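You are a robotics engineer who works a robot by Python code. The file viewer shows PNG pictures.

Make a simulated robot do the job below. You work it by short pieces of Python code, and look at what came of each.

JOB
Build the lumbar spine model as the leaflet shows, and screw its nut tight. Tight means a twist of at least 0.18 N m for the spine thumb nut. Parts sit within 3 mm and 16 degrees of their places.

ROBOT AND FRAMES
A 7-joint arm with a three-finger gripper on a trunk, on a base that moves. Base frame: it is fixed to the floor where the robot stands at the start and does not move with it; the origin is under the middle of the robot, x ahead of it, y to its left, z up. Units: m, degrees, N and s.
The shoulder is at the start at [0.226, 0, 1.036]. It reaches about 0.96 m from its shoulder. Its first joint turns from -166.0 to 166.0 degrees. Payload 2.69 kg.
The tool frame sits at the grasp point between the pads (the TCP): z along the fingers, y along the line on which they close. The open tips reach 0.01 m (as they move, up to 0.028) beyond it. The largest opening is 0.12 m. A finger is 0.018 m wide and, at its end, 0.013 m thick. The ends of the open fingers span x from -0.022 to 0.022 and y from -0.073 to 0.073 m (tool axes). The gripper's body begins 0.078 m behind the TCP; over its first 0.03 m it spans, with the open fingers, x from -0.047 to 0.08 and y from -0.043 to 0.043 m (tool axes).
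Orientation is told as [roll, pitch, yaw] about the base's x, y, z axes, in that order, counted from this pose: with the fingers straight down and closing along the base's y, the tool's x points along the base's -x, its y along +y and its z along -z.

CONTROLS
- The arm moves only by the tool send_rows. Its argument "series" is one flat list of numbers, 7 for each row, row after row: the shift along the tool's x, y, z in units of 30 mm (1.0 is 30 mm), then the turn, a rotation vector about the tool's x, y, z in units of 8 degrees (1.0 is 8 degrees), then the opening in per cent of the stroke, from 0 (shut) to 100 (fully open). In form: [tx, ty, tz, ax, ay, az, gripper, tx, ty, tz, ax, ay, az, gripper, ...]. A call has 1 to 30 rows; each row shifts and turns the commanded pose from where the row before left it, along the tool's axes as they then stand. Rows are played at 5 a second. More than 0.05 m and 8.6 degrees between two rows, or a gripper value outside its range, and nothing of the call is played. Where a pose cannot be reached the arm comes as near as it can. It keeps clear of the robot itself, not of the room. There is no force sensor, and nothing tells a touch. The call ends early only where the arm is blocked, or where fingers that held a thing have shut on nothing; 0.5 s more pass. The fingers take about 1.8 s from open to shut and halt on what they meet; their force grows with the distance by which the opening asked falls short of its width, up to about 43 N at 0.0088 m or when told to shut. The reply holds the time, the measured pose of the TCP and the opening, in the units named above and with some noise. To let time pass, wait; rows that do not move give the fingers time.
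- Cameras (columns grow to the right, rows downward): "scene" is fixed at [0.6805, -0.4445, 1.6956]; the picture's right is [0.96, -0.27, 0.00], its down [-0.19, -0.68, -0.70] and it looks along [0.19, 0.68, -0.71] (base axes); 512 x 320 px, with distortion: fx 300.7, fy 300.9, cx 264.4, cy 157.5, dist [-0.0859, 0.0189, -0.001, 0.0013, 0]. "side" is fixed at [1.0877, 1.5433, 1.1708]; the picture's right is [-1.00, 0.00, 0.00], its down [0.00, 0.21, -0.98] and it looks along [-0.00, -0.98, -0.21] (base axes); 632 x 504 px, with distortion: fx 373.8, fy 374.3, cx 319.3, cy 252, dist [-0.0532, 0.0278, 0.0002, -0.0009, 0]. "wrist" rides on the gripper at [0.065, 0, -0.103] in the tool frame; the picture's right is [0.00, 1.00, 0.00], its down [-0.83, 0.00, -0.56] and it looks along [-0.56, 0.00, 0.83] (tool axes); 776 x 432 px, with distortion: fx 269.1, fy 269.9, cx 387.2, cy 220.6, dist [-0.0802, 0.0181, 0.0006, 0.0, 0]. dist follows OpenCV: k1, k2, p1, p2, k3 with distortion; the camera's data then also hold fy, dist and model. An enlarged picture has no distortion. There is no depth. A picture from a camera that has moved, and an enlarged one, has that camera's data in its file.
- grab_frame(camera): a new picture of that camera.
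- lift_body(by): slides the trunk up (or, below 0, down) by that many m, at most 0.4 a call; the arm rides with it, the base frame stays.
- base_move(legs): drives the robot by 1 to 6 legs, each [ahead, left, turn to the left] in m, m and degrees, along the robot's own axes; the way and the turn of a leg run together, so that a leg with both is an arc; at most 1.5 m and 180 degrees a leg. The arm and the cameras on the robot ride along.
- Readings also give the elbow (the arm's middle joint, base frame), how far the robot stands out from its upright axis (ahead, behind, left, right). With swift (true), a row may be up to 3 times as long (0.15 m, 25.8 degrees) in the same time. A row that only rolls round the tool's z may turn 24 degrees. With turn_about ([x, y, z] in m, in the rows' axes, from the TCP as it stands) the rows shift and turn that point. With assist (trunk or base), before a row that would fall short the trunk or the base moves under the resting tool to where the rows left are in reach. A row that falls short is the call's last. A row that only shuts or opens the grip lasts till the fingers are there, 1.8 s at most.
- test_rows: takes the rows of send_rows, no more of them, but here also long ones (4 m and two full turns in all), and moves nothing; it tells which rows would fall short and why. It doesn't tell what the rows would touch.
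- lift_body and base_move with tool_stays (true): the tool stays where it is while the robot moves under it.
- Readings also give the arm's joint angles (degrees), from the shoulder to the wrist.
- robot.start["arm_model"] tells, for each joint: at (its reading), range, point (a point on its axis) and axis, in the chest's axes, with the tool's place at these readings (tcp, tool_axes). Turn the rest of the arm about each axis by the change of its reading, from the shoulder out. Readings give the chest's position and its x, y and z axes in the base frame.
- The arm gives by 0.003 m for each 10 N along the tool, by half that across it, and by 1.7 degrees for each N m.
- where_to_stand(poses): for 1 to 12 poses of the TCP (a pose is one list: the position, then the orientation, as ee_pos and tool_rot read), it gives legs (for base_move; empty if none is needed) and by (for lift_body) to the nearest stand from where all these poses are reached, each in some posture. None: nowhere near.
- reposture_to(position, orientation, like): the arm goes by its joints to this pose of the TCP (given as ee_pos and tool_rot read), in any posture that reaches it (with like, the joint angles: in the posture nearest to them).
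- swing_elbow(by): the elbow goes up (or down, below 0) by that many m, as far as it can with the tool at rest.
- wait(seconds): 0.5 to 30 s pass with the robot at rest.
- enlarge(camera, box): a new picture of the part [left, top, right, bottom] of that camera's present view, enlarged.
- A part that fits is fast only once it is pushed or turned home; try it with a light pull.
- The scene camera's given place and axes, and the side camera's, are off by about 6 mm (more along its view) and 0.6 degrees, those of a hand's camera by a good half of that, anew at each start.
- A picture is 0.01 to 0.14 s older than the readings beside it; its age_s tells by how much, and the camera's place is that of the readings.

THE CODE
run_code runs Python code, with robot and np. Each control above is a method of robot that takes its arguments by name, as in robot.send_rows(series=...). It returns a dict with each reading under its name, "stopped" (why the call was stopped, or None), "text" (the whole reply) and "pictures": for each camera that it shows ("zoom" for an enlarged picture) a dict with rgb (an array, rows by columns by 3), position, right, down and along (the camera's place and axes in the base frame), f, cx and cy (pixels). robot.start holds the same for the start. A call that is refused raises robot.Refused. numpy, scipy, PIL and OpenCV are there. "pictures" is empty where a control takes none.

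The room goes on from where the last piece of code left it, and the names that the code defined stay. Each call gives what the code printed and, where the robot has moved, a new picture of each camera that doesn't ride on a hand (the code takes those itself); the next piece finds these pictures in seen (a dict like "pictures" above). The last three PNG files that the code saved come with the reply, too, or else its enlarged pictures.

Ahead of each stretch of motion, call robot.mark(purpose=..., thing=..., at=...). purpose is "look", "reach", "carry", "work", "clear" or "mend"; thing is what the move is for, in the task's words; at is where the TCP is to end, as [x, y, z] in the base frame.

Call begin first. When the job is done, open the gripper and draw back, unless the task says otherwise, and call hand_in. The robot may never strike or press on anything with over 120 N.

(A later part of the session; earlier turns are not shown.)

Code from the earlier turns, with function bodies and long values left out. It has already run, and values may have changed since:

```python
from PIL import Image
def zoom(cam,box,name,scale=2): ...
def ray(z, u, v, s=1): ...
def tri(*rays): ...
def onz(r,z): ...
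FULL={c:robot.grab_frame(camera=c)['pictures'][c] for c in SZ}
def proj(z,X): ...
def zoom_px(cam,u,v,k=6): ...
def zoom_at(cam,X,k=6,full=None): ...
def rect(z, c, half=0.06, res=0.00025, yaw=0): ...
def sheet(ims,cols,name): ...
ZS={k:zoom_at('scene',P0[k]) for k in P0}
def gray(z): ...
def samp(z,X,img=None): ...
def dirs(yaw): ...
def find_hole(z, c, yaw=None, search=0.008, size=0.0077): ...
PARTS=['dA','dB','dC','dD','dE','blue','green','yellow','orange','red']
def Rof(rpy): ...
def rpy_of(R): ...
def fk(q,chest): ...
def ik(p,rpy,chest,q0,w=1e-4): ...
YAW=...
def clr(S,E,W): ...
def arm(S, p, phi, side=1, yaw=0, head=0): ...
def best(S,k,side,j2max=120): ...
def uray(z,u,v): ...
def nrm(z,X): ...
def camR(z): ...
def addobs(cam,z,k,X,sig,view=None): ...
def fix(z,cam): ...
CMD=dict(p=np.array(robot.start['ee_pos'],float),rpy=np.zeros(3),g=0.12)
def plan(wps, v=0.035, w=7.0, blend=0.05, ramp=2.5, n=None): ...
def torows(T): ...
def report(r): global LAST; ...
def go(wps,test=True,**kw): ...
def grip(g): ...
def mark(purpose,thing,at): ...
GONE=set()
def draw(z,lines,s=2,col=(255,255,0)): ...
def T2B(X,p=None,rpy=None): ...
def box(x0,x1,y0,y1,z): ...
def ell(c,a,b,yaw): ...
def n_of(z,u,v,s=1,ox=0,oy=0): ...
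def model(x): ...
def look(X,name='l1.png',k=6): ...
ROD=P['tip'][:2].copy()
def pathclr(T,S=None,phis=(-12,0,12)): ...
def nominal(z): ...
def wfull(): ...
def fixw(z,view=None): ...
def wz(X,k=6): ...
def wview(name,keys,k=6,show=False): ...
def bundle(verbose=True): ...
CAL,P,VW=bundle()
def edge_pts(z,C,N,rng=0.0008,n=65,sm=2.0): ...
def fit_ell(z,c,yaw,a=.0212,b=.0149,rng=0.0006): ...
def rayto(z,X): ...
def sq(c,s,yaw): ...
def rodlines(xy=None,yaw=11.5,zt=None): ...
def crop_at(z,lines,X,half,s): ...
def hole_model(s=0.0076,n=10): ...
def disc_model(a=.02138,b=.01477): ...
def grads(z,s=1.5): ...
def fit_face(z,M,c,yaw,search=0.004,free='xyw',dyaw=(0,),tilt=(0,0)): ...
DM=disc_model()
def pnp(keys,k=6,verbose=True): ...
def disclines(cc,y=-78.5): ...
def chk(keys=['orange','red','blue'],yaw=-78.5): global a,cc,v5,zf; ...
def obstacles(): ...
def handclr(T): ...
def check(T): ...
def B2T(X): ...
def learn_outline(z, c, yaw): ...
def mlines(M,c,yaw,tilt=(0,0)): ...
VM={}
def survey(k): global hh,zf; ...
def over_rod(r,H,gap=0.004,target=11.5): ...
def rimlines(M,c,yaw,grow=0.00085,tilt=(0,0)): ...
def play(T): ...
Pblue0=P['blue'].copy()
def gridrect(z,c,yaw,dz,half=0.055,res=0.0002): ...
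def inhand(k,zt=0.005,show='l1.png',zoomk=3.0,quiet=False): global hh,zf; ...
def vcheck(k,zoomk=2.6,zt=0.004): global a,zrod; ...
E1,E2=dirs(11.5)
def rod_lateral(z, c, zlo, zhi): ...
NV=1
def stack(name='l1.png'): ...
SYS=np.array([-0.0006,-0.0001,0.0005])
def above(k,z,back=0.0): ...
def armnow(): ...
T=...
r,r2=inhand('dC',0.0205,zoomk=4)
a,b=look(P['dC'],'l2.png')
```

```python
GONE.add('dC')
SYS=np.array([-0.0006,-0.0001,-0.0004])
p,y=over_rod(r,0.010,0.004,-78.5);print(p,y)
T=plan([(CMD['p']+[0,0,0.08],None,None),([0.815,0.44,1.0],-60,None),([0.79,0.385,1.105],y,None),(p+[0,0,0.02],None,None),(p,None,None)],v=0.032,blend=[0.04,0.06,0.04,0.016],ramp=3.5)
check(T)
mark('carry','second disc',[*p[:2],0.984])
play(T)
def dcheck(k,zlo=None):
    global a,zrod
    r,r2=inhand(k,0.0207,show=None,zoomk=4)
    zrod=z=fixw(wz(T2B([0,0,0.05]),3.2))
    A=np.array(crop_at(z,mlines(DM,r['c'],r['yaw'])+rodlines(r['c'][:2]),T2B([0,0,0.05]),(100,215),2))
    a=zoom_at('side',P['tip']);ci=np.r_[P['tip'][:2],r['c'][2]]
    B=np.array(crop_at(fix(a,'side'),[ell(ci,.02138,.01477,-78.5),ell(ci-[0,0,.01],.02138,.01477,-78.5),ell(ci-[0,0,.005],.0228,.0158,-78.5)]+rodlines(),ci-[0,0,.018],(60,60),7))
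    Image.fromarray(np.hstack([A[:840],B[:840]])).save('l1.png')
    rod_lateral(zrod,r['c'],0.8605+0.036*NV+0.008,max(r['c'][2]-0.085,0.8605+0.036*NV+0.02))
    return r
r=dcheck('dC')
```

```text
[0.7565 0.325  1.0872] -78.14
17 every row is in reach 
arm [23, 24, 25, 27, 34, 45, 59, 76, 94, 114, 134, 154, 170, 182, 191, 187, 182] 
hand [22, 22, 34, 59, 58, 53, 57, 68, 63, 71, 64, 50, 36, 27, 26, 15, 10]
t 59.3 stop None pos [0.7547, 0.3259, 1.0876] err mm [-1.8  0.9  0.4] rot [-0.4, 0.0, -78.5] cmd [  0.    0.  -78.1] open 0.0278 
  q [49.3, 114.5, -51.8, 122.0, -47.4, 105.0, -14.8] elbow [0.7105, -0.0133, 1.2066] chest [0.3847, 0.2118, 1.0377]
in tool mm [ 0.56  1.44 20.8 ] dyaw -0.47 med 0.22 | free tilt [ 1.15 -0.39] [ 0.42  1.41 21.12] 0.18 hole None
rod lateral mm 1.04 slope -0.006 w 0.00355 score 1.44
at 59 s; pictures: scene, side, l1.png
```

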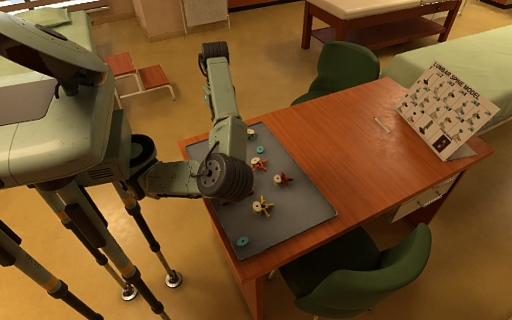

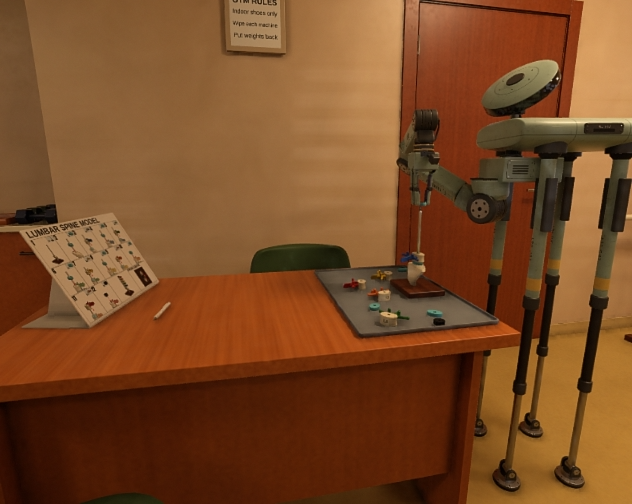

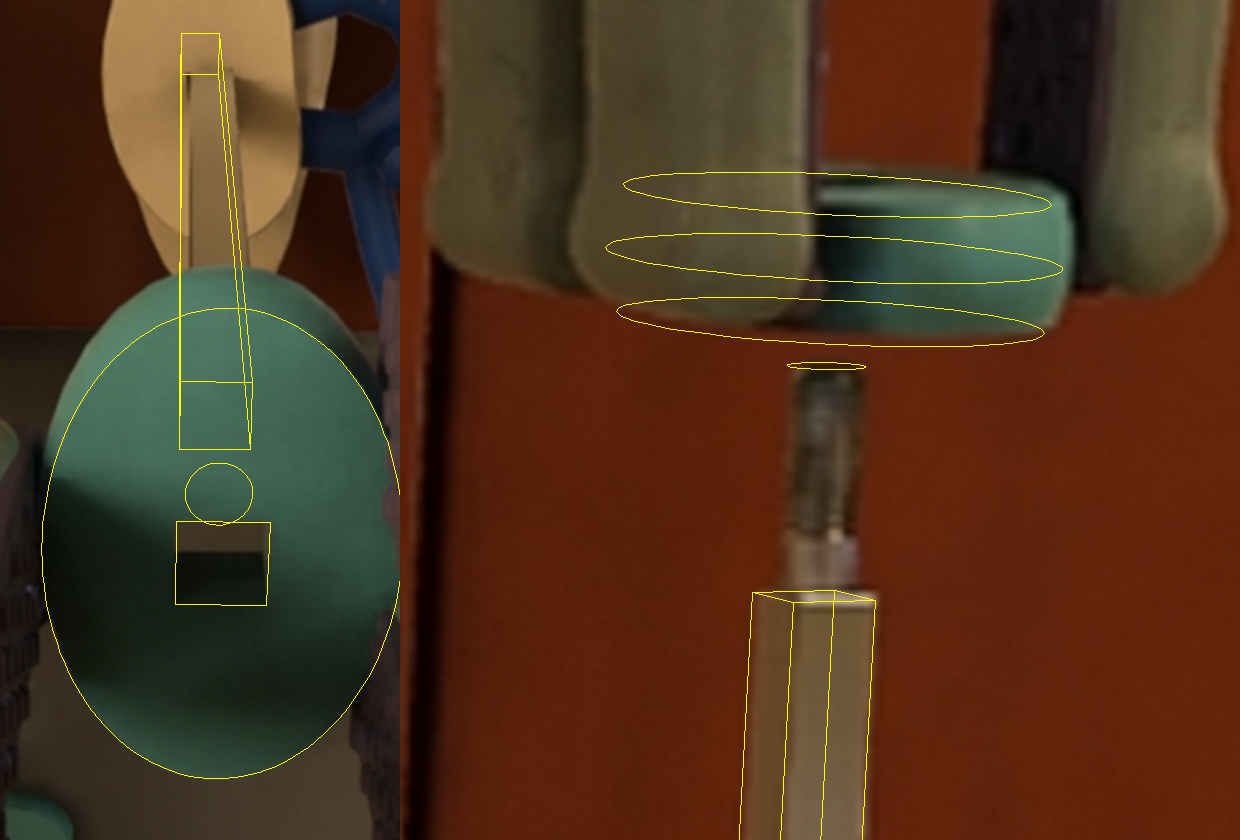

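```python
p=CMD['p']+0.00045*E1-0.0003*E2
go([(p-[0,0,0.003],None,None),(p-[0,0,0.0275],None,None)],v=0.0045,blend=0.001,ramp=1)
r=dcheck('dC')
```

```text
t 60.9 stop None pos [0.7572, 0.3262, 1.0583] err mm [ 0.2  1.4 -1.4] rot [-0.3, 0.0, -78.3] cmd [  0.    0.  -78.1] open 0.0278 
  q [49.6, 112.5, -54.4, 125.4, -49.9, 102.6, -14.2] elbow [0.7168, -0.0185, 1.192] chest [0.3846, 0.2118, 1.0377]
in tool mm [ 0.56  1.44 20.8 ] dyaw -0.43 med 0.23 | free tilt [ 1.   -0.33] [ 0.43  1.41 21.09] 0.2 hole None
rod lateral mm -0.04 slope -0.008 w 0.00355 score 1.34
at 61 s; pictures: scene, side, l1.png
```

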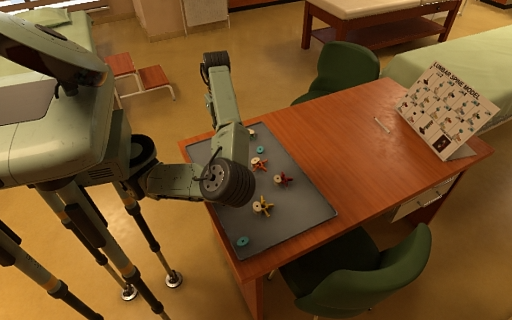

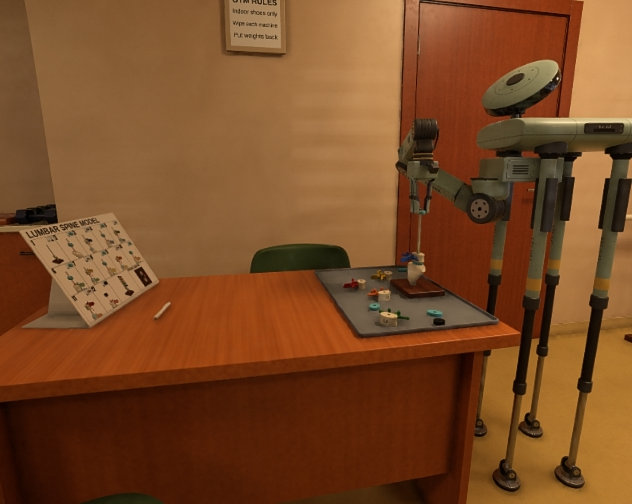

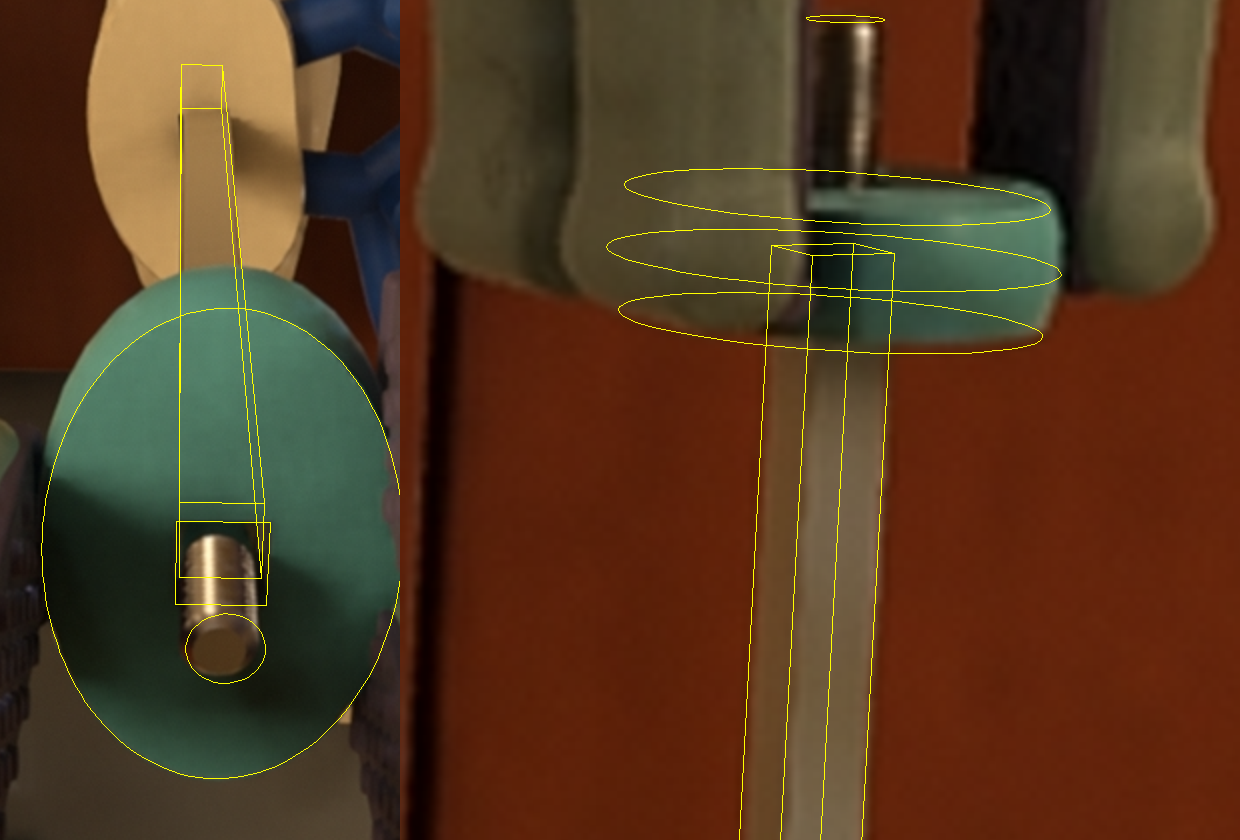

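```python
p=CMD['p']-0.0001*E1-0.0002*E2
go([(np.r_[p[:2],0.9835],None,None)],v=0.014,ramp=2.5)
mark('clear','second disc',CMD['p'])
grip(0.042)
stack()
T=plan([(CMD['p']+0.06*E2+[0,0,0.025],-84,0.055),(above('green',0.96)+[-0.01,-0.03,0],-124,0.062),(above('green',0.88),-127.5,None),(above('green',0.835),None,None)],blend=[0.04,0.06,0.02],ramp=3)
check(T)
```

```text
t 62.9 stop None pos [0.758, 0.3248, 0.9832] err mm [ 1.   0.2 -0.3] rot [-0.5, 0.2, -78.3] cmd [  0.    0.  -78.1] open 0.0278 
  q [50.3, 107.6, -62.8, 133.5, -58.0, 96.1, -12.6] elbow [0.7214, -0.0293, 1.1629] chest [0.3844, 0.2119, 1.0378]
t 63.8 stop None pos [0.7591, 0.326, 0.9823] err mm [ 2.1  1.4 -1.2] rot [0.1, -0.1, -78.5] cmd [  0.    0.  -78.1] open 0.0424 
  q [50.3, 107.7, -62.8, 133.7, -58.4, 96.1, -12.6] elbow [0.7219, -0.0307, 1.1615] chest [0.3848, 0.2118, 1.0377]
16 every row is in reach 
arm [99, 98, 94, 86, 79, 75, 74, 75, 76, 64, 49, 41, 36, 36, 37, 37] 
hand [12, 19, 27, 33, 51, 77, 106, 138, 163, 187, 207, 203, 199, 195, 192, 191]
at 64 s; pictures: scene, side, l1.png
```

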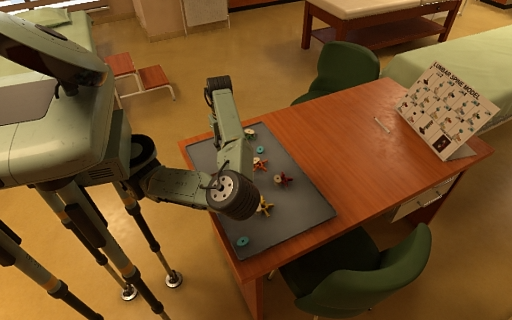

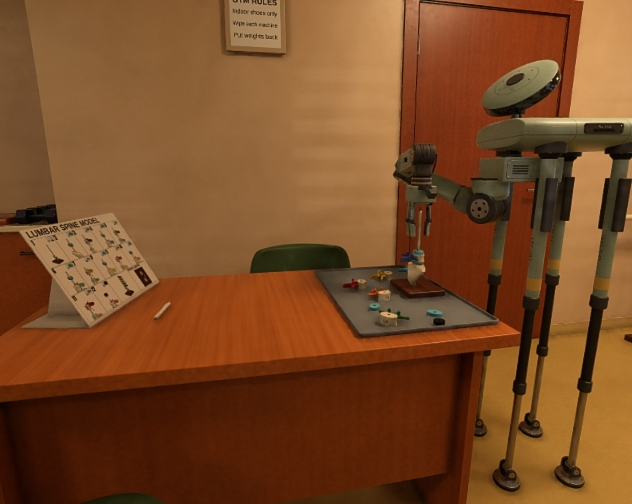

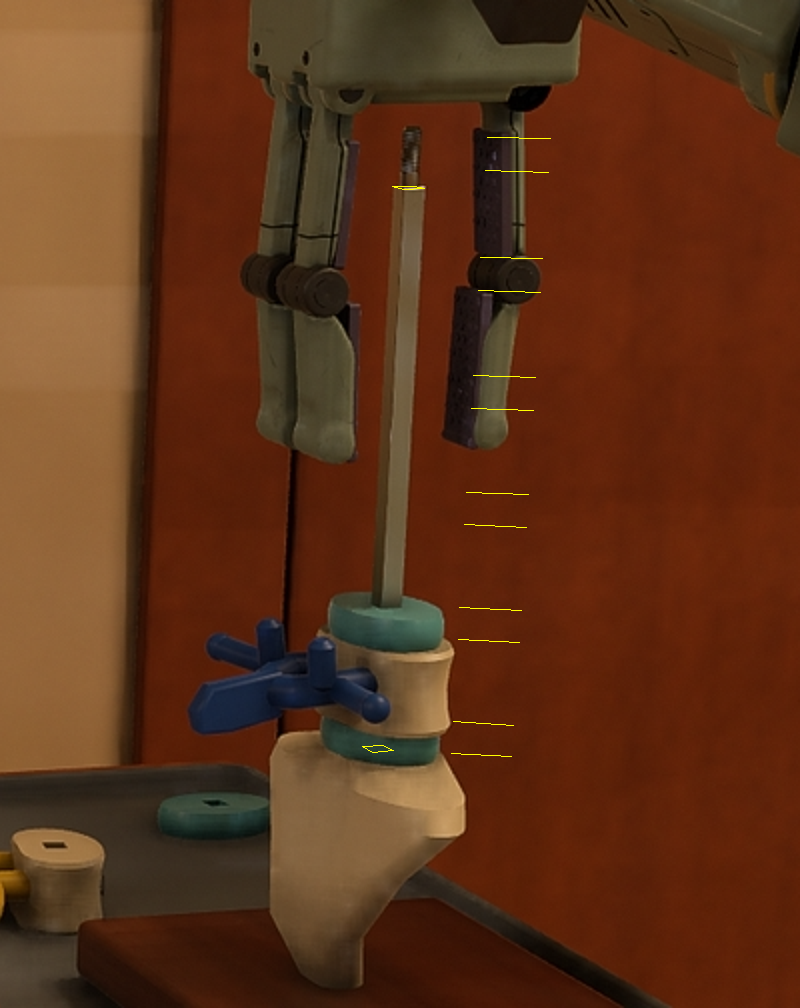

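```python
print(pathclr(T,phis=(0,10,20,30,40)))
mark('reach','green vertebra L4',above('green',0.796))
play(T);armnow()
survey('green')
Image.fromarray(FULL['wrist']['rgb']).save('w.png')
```

```text
[109, 111, 112, 106, 99, 96, 94, 94, 93, 82, 63, 50, 42, 40, 41, 41]
t 67.5 stop None pos [0.9031, 0.6063, 0.8317] err mm [-0.6 -0.2 -3.3] rot [-0.2, 0.1, -127.4] cmd [   0.     0.  -127.5] open 0.0619 
  q [-1.2, 100.1, -96.6, 85.3, -79.1, 84.4, 32.4] elbow [0.8384, 0.2529, 1.1] chest [0.3848, 0.2118, 1.0378]
forearm axis: level distance to rod 0.122 at z 1.097 | elbow 0.11 1.097
{'c': array([0.9042, 0.6062, 0.7914]), 'yaw': np.float64(-129.02900649859038), 's': array([7.6718, 7.706 ]), 'score': 0.9721693992614746, 'rms': 0.014103084617952722} in tool mm [ 0.1103  0.6038 43.6379]
outline x -0.0169 0.0137 width 0.0479 at x 0.0 med 0.051
{'c': array([0.9042, 0.6062, 0.7914]), 'yaw': -128.64, 'tilt': array([0., 0.]), 'med': 0.12} in tool mm [ 0.1109  0.5898 43.6379]
at 67 s; pictures: scene, side, l1.png, w.png
```

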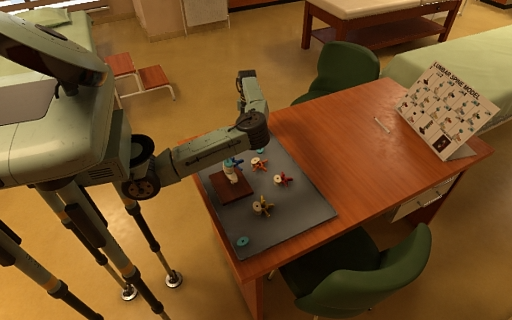

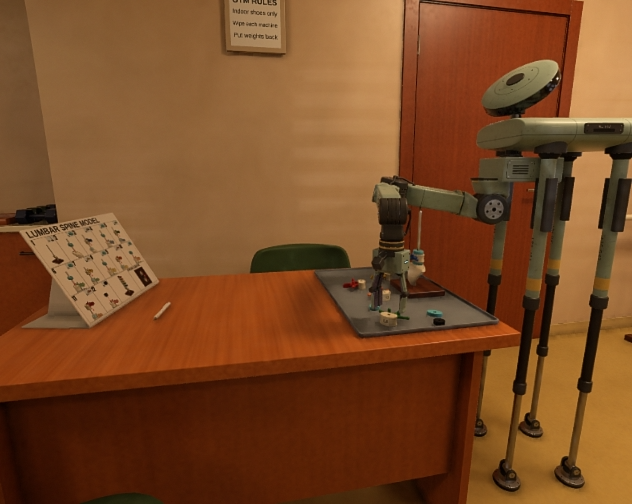

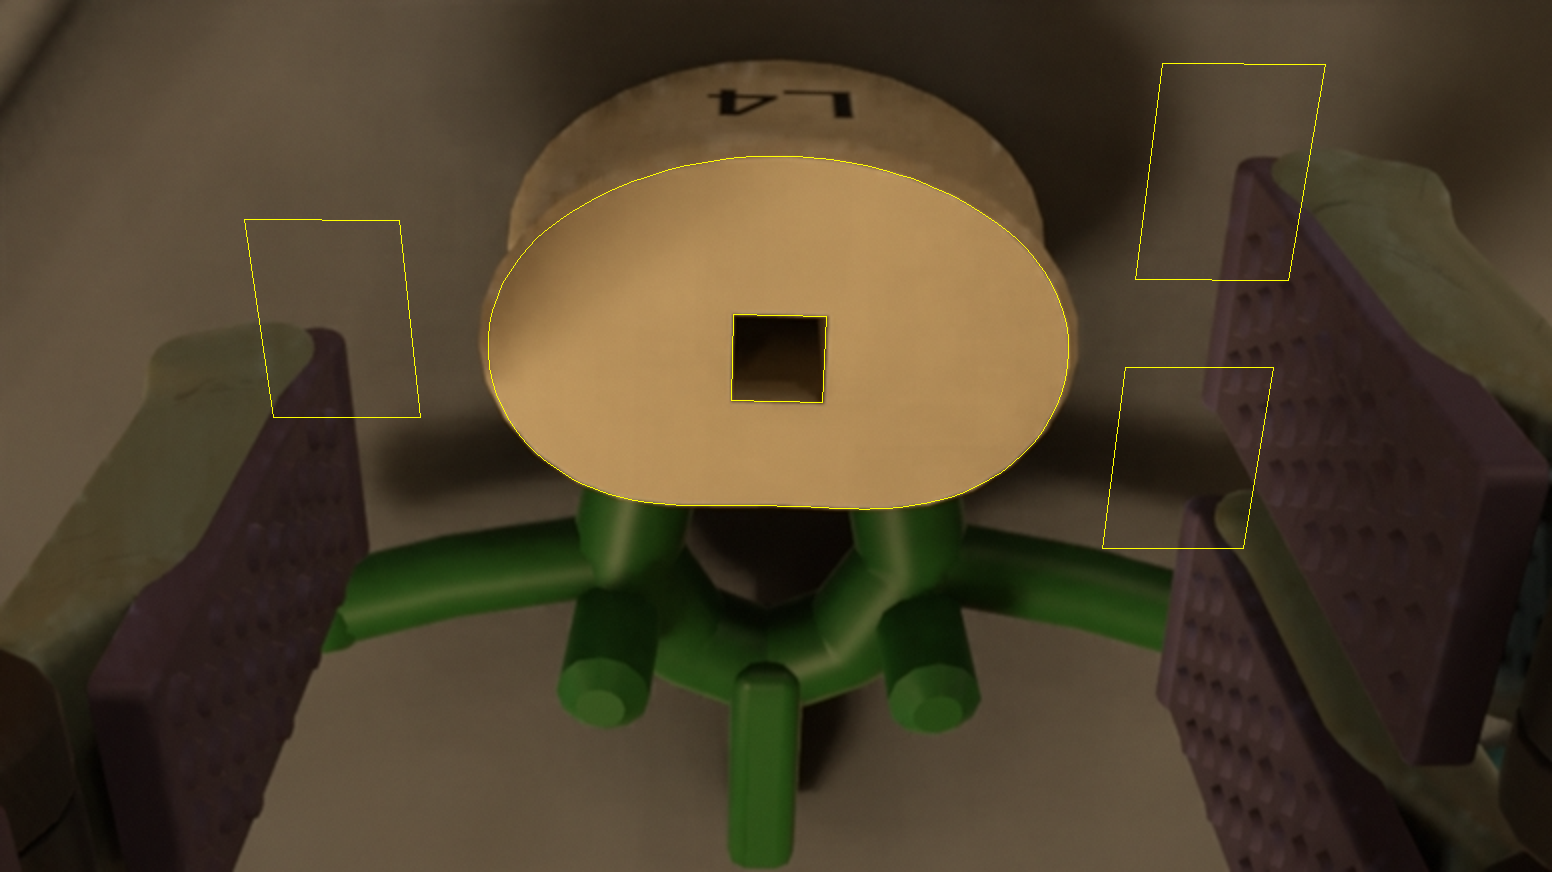

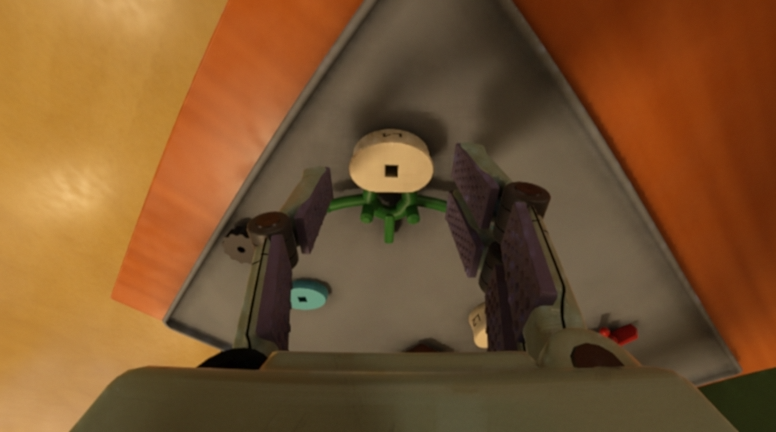

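```python
WS={}
for k in PARTS[5:]:
    M=learn_outline(fix(ZS[k],'scene'),Pblue0 if k=='blue' else P[k],YAW[k]);WS[k]=2*M[0][:,1].max()
go([(T2B([0.0008,0.0003,0.0375]),-128.7,None)],v=0.014)
r,r2=inhand('green',0.005)
```

```text
outline x -0.0174 0.014 width 0.0502 at x -0.0013 med 0.101
outline x -0.0167 0.0137 width 0.0474 at x 0.0012 med 0.177
outline x -0.017 0.0132 width 0.0451 at x 0.0 med 0.074
outline x -0.0155 0.0128 width 0.0423 at x 0.0 med 0.1
outline x -0.016 0.0122 width 0.04 at x 0.0 med 0.075
t 69.0 stop None pos [0.9047, 0.6075, 0.7957] err mm [ 0.3  0.6 -1.8] rot [-0.2, -0.3, -128.9] cmd [   0.     0.  -128.7] open 0.0619 
  q [-1.9, 97.5, -99.2, 84.9, -81.4, 81.7, 34.1] elbow [0.8394, 0.2551, 1.0798] chest [0.3848, 0.2118, 1.0378]
in tool mm [-1.9   0.7   6.93] dyaw 0.42 med 0.12 | free tilt [-0.07  0.23] [-1.84  0.7   6.82] 0.12 hole [7.5195 7.5626]
at 69 s; pictures: scene, side, l1.png
```

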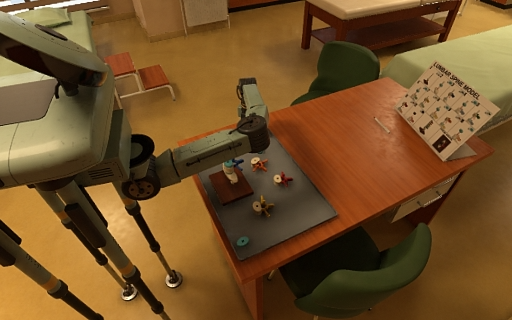

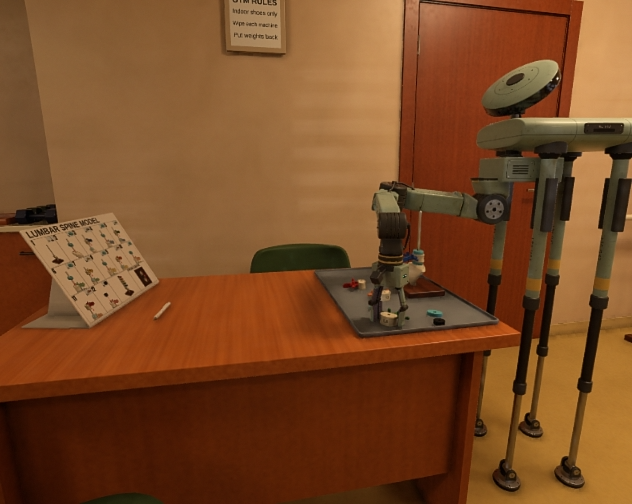

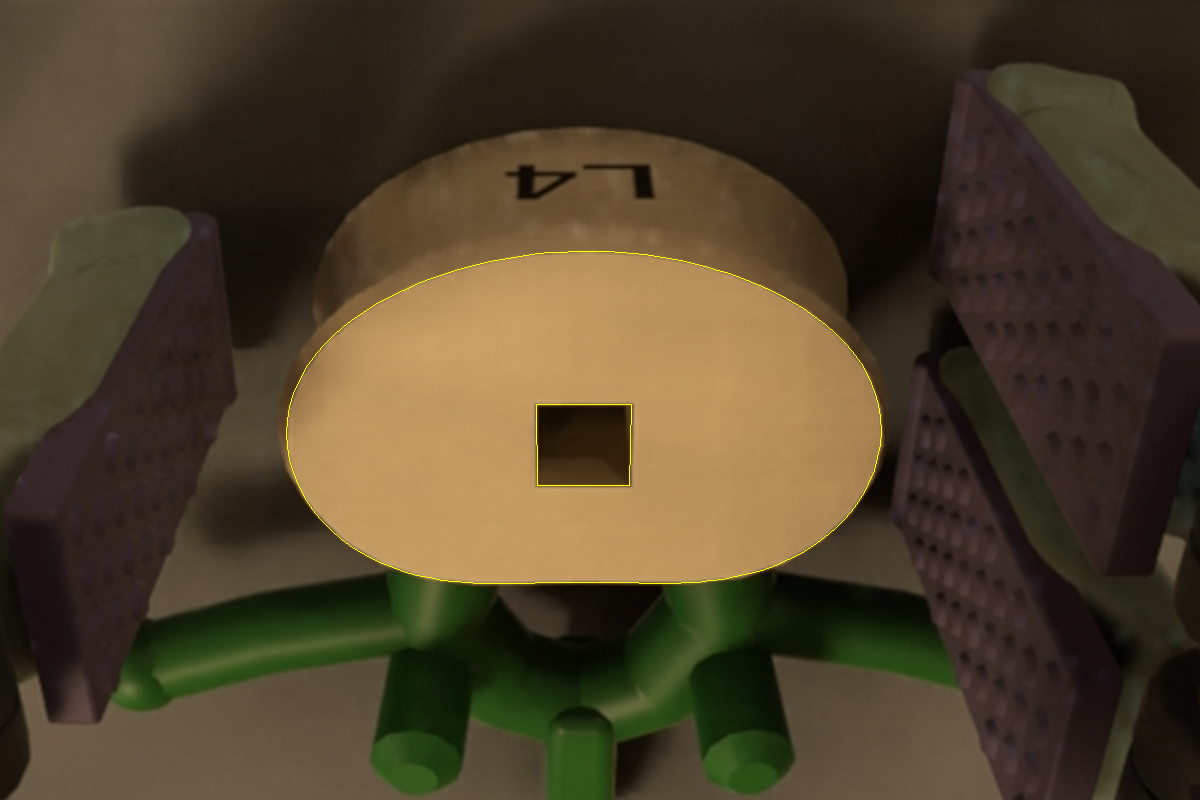

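```python
WT={'blue':.0503,'green':.04765,'yellow':.0452,'orange':.0426,'red':.0402}
def rescale(k):
    C,N=VM[k];C=C.copy();C[:120]*=WT[k]/(2*C[:120,1].max());VM[k]=(C,N)
rescale('green')
p=T2B([-0.0013,0,0.0014])
play(np.array([np.r_[p,CMD['rpy'],0.058],np.r_[p,CMD['rpy'],0.036],np.r_[p,CMD['rpy'],0.036]]))
r,r2=inhand('green',0.005)
```

```text
t 70.2 stop None pos [0.9031, 0.6064, 0.7958] err mm [-0.5  0.5 -0.3] rot [-0.1, -0.3, -128.9] cmd [   0.     0.  -128.7] open 0.0478 
  q [-1.7, 97.5, -99.2, 85.3, -81.4, 81.7, 34.3] elbow [0.842, 0.2544, 1.0756] chest [0.3848, 0.2118, 1.0378]
in tool mm [-0.13  0.61  6.48] dyaw 0.62 med 0.12 | free tilt [0.03 0.17] [-0.08  0.6   6.4 ] 0.11 hole [7.5398 7.5863]
at 70 s; pictures: scene, side, l1.png
```

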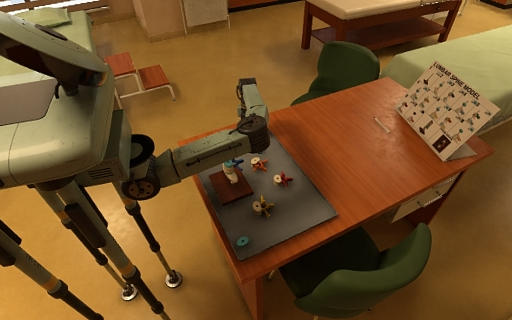

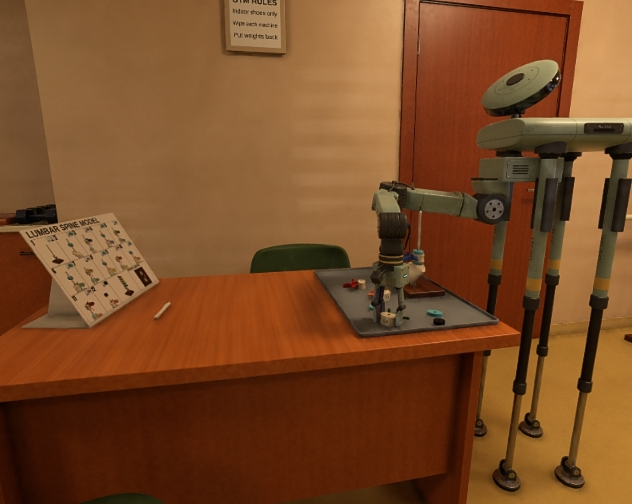

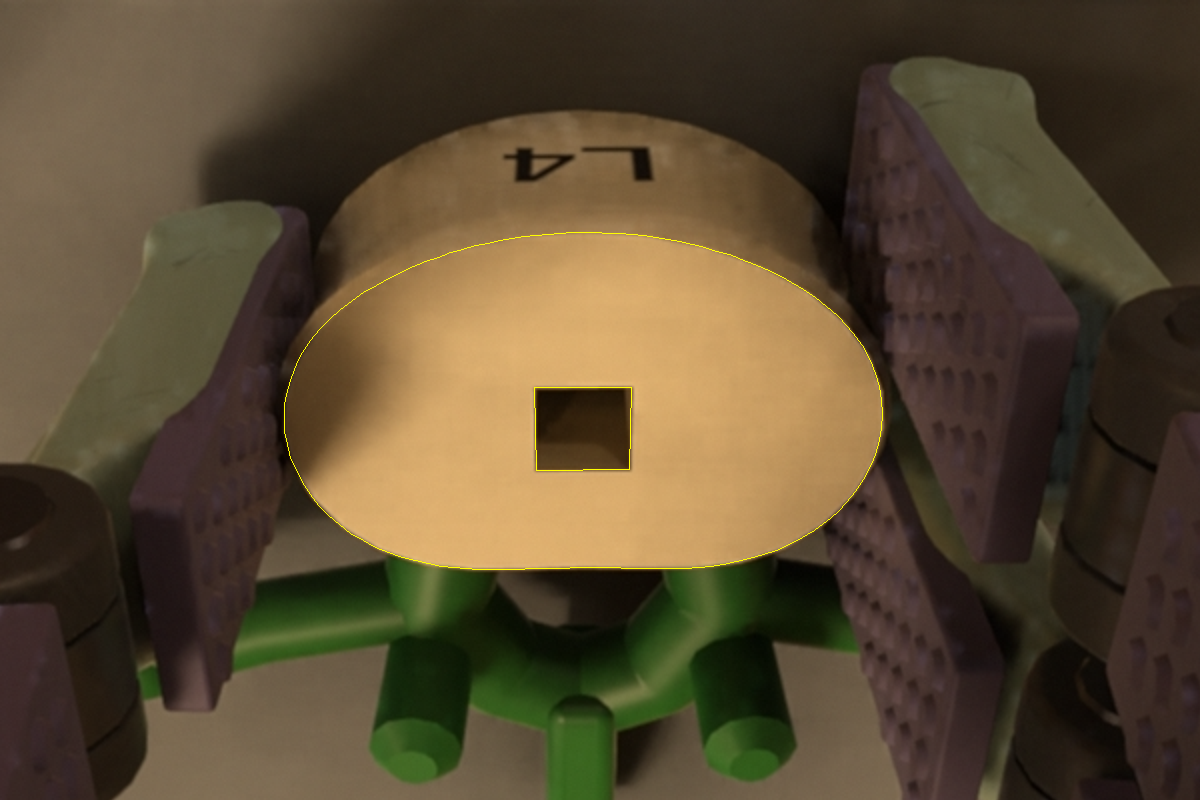

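```python
GONE.add('green')
SYS=np.array([-0.0005,0.0,-0.0004])
p,y=over_rod(r,0.026);print(p,y)
def soft(T,d=(0.003,0.009)):
    # a gentle lift-off ahead of the path
    return np.r_[[np.r_[CMD['p']+[0,0,x],CMD['rpy'],CMD['g']] for x in d],T]
def carry_plan(wps,**kw):
    keep=CMD['p'].copy();CMD['p']=keep+[0,0,0.009];T=plan(wps,**kw);CMD['p']=keep;return soft(T)
T=carry_plan([(CMD['p']+[0,0,0.05],None,None),([0.885,0.55,0.98],-85,None),([0.825,0.43,1.115],-15,None),(p+[0,0,0.02],y,None),(p,None,None)],v=0.03,w=8,blend=[0.03,0.08,0.06,0.016],ramp=3)
check(T);print([(round(float(np.linalg.norm(t[:2]-ROD)),3),round(float(t[2]),3)) for t in T[-12:]])
mark('carry','green vertebra L4',[*p[:2],0.984])
play(T)
def vcheck(k,zt=0.005):
    global a,zrod
    r,r2=inhand(k,zt,show=None)
    zrod=z=fixw(wz(T2B([0,0,0.04]),2.8))
    A=np.array(crop_at(z,mlines(VM[k],r['c'],r['yaw'])+rodlines(r['c'][:2]),T2B([0,0,0.04]),(100,215),2))
    a=zoom_at('side',P['tip']);ci=np.r_[P['tip'][:2],r['c'][2]]
    B=np.array(crop_at(fix(a,'side'),rimlines(VM[k],ci,11.5)+rodlines(),ci-[0,0,.022],(65,60),7))
    Image.fromarray(np.hstack([A[:840],B[:840]])).save('l1.png')
    lo=0.8605+0.036*NV+0.016
    if r['c'][2]-0.085>lo+0.008: rod_lateral(zrod,r['c'],lo,r['c'][2]-0.085)
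    return r
r=vcheck('green',0.0065)
```

```text
[0.7579 0.3253 1.089 ] 10.880000000000024
25 every row is in reach 
arm [37, 37, 38, 37, 40, 46, 51, 57, 62, 69, 77, 85, 93, 100, 107, 114, 122, 131, 141, 154, 168, 181, 190, 188, 183] 
hand [175, 178, 183, 189, 190, 190, 191, 190, 189, 177, 168, 159, 154, 152, 145, 130, 115, 97, 78, 57, 38, 30, 30, 23, 19]
[(0.199, 1.038), (0.184, 1.054), (0.169, 1.069), (0.154, 1.083), (0.135, 1.096), (0.113, 1.106), (0.086, 1.111), (0.057, 1.112), (0.028, 1.11), (0.006, 1.108), (0.002, 1.096), (0.002, 1.089)]
t 75.5 stop None pos [0.7589, 0.3264, 1.0903] err mm [1.  1.1 1.3] rot [-0.3, 0.2, 10.7] cmd [ 0.   0.  10.9] open 0.0478 
  q [45.5, 110.8, -50.3, 121.3, -49.4, 109.4, -100.6] elbow [0.734, -0.0072, 1.1859] chest [0.385, 0.2118, 1.0379]
in tool mm [-0.23  0.62  6.6 ] dyaw 0.56 med 0.14 | free tilt [0.17 0.4 ] [-0.16  0.61  6.44] 0.12 hole [7.6539 7.7409]
rod lateral mm 0.76 slope -0.002 w 0.00355 score 1.14
at 76 s; pictures: scene, side, l1.png
```

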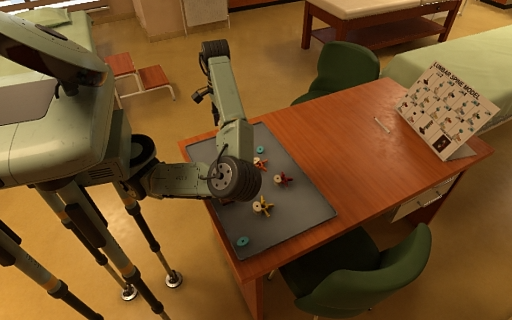

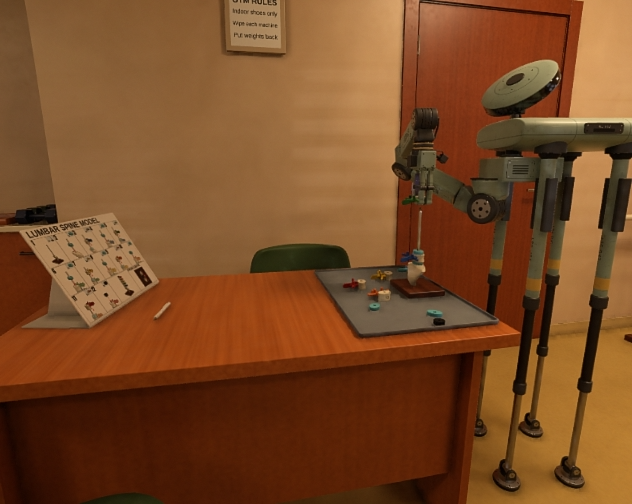

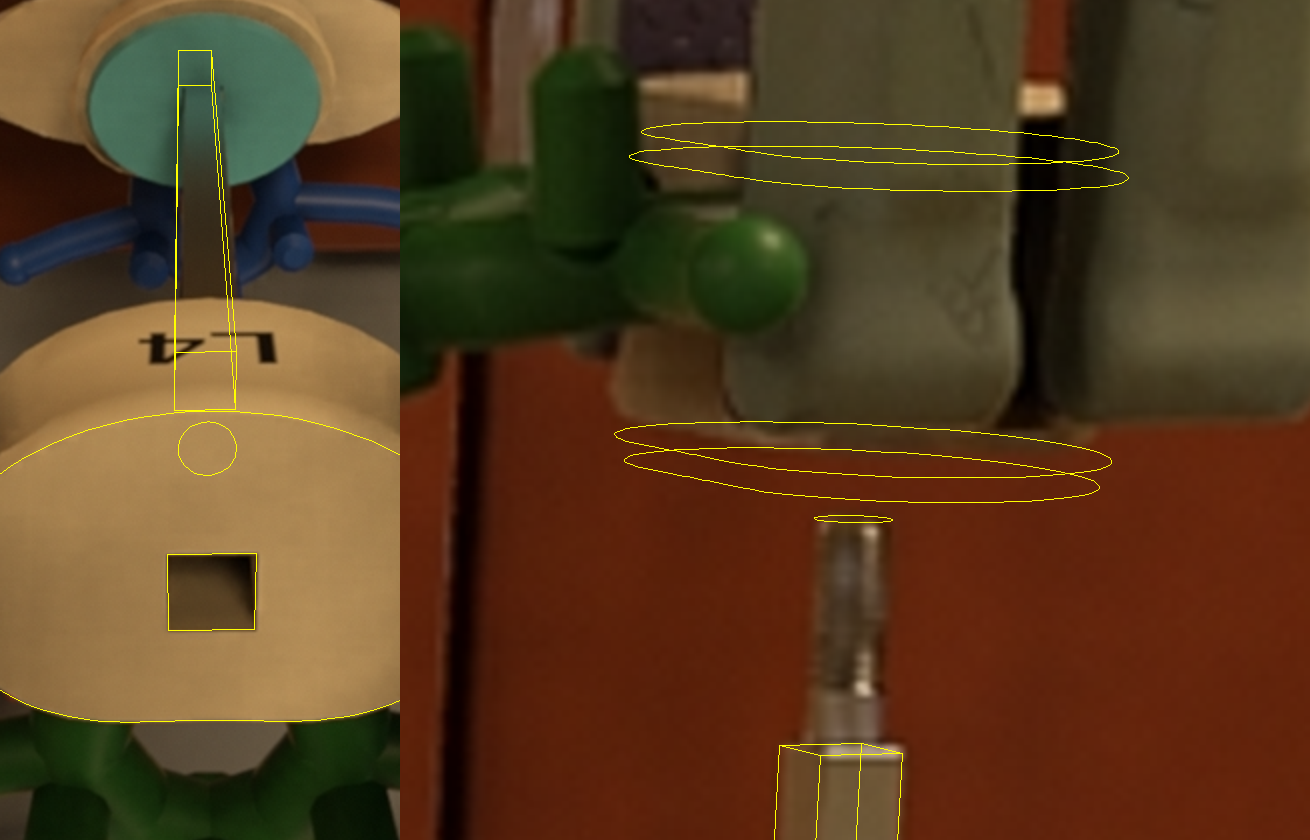

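```python
p=CMD['p']+0.00035*E2-0.0001*E1
go([(p-[0,0,0.004],None,None),(p-[0,0,0.029],None,None)],v=0.0045,blend=0.001,ramp=1)
r=vcheck('green',0.0065)
```

```text
t 77.5 stop None pos [0.7598, 0.3267, 1.0595] err mm [ 2.1  1.1 -0.5] rot [-0.5, 0.2, 10.6] cmd [ 0.   0.  10.9] open 0.0478 
  q [45.8, 108.4, -52.9, 125.2, -52.0, 107.1, -99.5] elbow [0.7396, -0.007, 1.1729] chest [0.3847, 0.2116, 1.0379]
in tool mm [-0.21  0.6   6.56] dyaw 0.66 med 0.17 | free tilt [-0.17  0.45] [-0.13  0.61  6.38] 0.15 hole [7.6758 7.7129]
rod lateral mm 0.04 slope -0.004 w 0.00355 score 1.05
at 77 s; pictures: scene, side, l1.png
```

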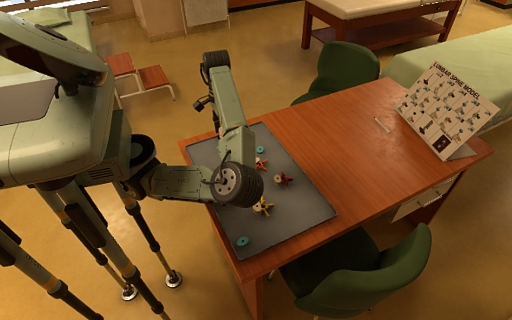

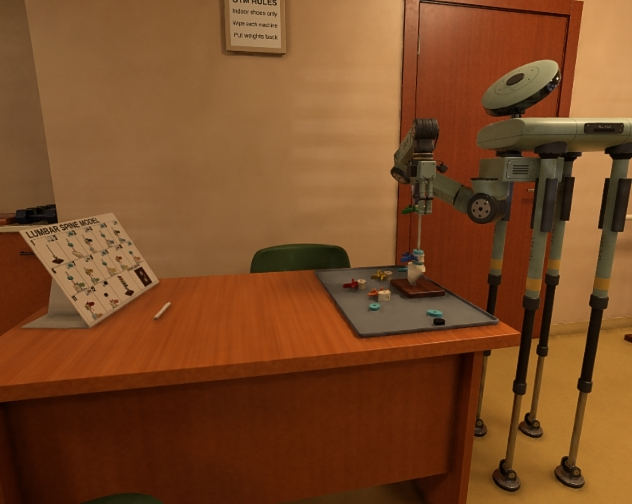

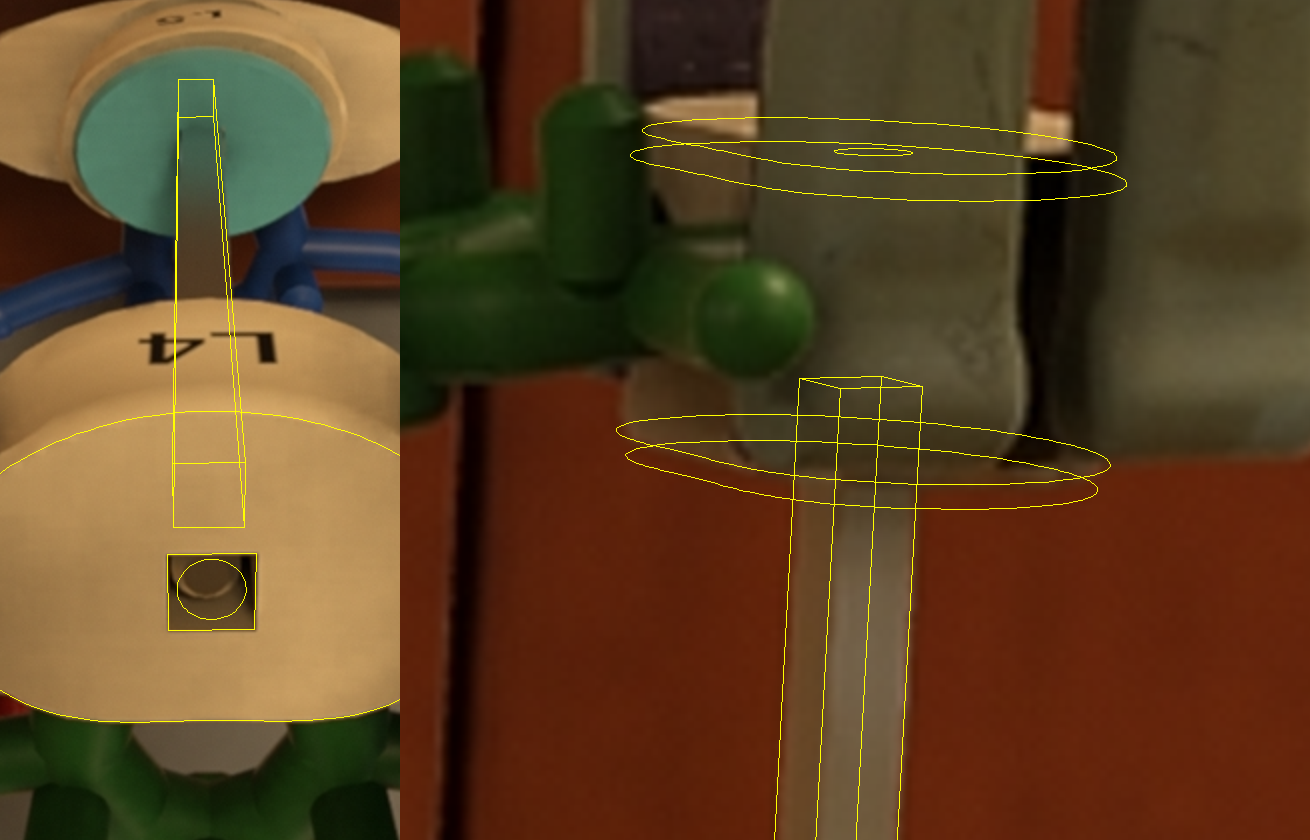

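```python
p=CMD['p']+0.0001*E1-0.0001*E2
go([(np.r_[p[:2],0.983],None,None)],v=0.014,ramp=2.5)
mark('clear','green vertebra L4',CMD['p'])
grip(0.058);NV=2
stack()
T=plan([(CMD['p']+0.055*E1+[0,0,0.03],8,0.058),([0.82,0.43,1.02],-12,0.055),(above('dB',0.95),-34.3,0.045),(above('dB',0.86),None,None)],blend=0.05,ramp=3)
check(T);print(pathclr(T,phis=(0,10,20,30,40)))
```

```text
t 79.4 stop None pos [0.7588, 0.3268, 0.9835] err mm [1.  1.3 0.5] rot [-0.1, 0.0, 10.6] cmd [ 0.   0.  10.9] open 0.0478 
  q [49.3, 106.2, -62.3, 133.9, -59.1, 97.4, -100.3] elbow [0.7298, -0.0271, 1.1521] chest [0.3848, 0.2118, 1.0381]
t 79.9 stop None pos [0.7589, 0.3268, 0.9834] err mm [1.1 1.3 0.4] rot [-0.1, 0.0, 10.6] cmd [ 0.   0.  10.9] open 0.0575 
  q [49.3, 106.2, -62.3, 133.9, -59.1, 97.4, -100.3] elbow [0.7298, -0.0271, 1.1521] chest [0.3848, 0.2118, 1.0381]
14 every row is in reach 
arm [103, 111, 120, 117, 108, 95, 78, 62, 48, 36, 27, 24, 23, 23] 
hand [12, 21, 34, 43, 52, 58, 60, 73, 98, 122, 115, 104, 99, 98]
[111, 120, 131, 132, 126, 115, 100, 84, 70, 55, 40, 31, 26, 24]
at 80 s; pictures: scene, side, l1.png
```

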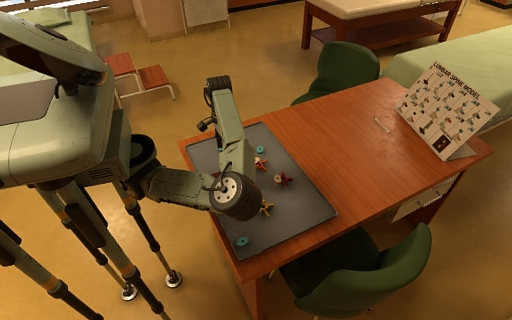

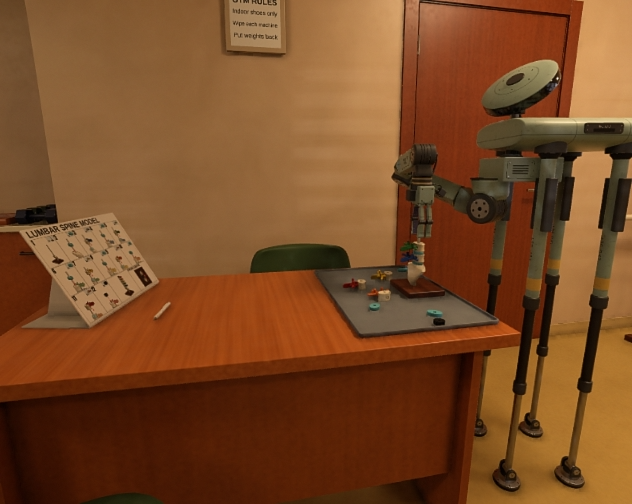

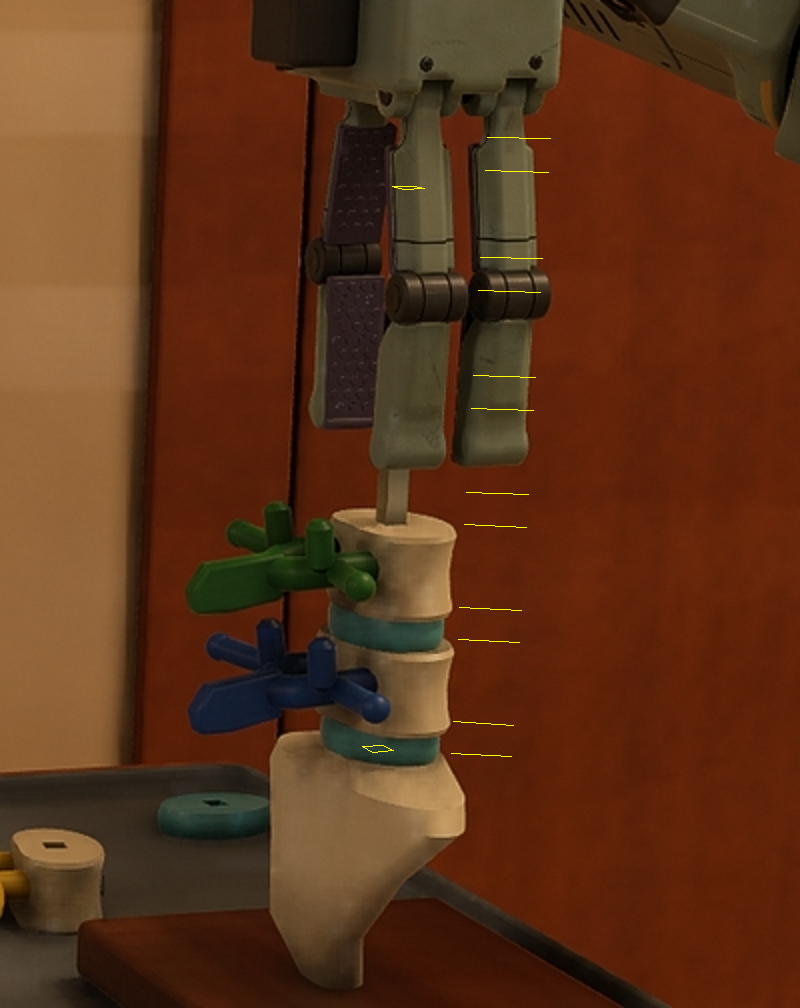

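```python
mark('reach','third disc',above('dB',0.796))
play(T);armnow()
r,r2=inhand('dB',CMD['p'][2]-P['dB'][2],zoomk=5)
```

```text
t 83.1 stop None pos [0.7619, 0.5514, 0.8606] err mm [0.8 2.  0.6] rot [-0.2, 0.0, -34.1] cmd [  0.    0.  -34.3] open 0.0443 
  q [7.5, 104.7, -90.3, 115.4, -76.6, 83.6, -39.1] elbow [0.8323, 0.1989, 1.1276] chest [0.3845, 0.2113, 1.0371]
forearm axis: level distance to rod 0.07 at z 1.12 | elbow 0.149 1.128
in tool mm [ 0.67 -2.56 85.87] dyaw -0.39 med 0.16 | free tilt [-0.02  0.01] [ 0.67 -2.56 85.86] 0.16 hole None
at 83 s; pictures: scene, side, l1.png
```

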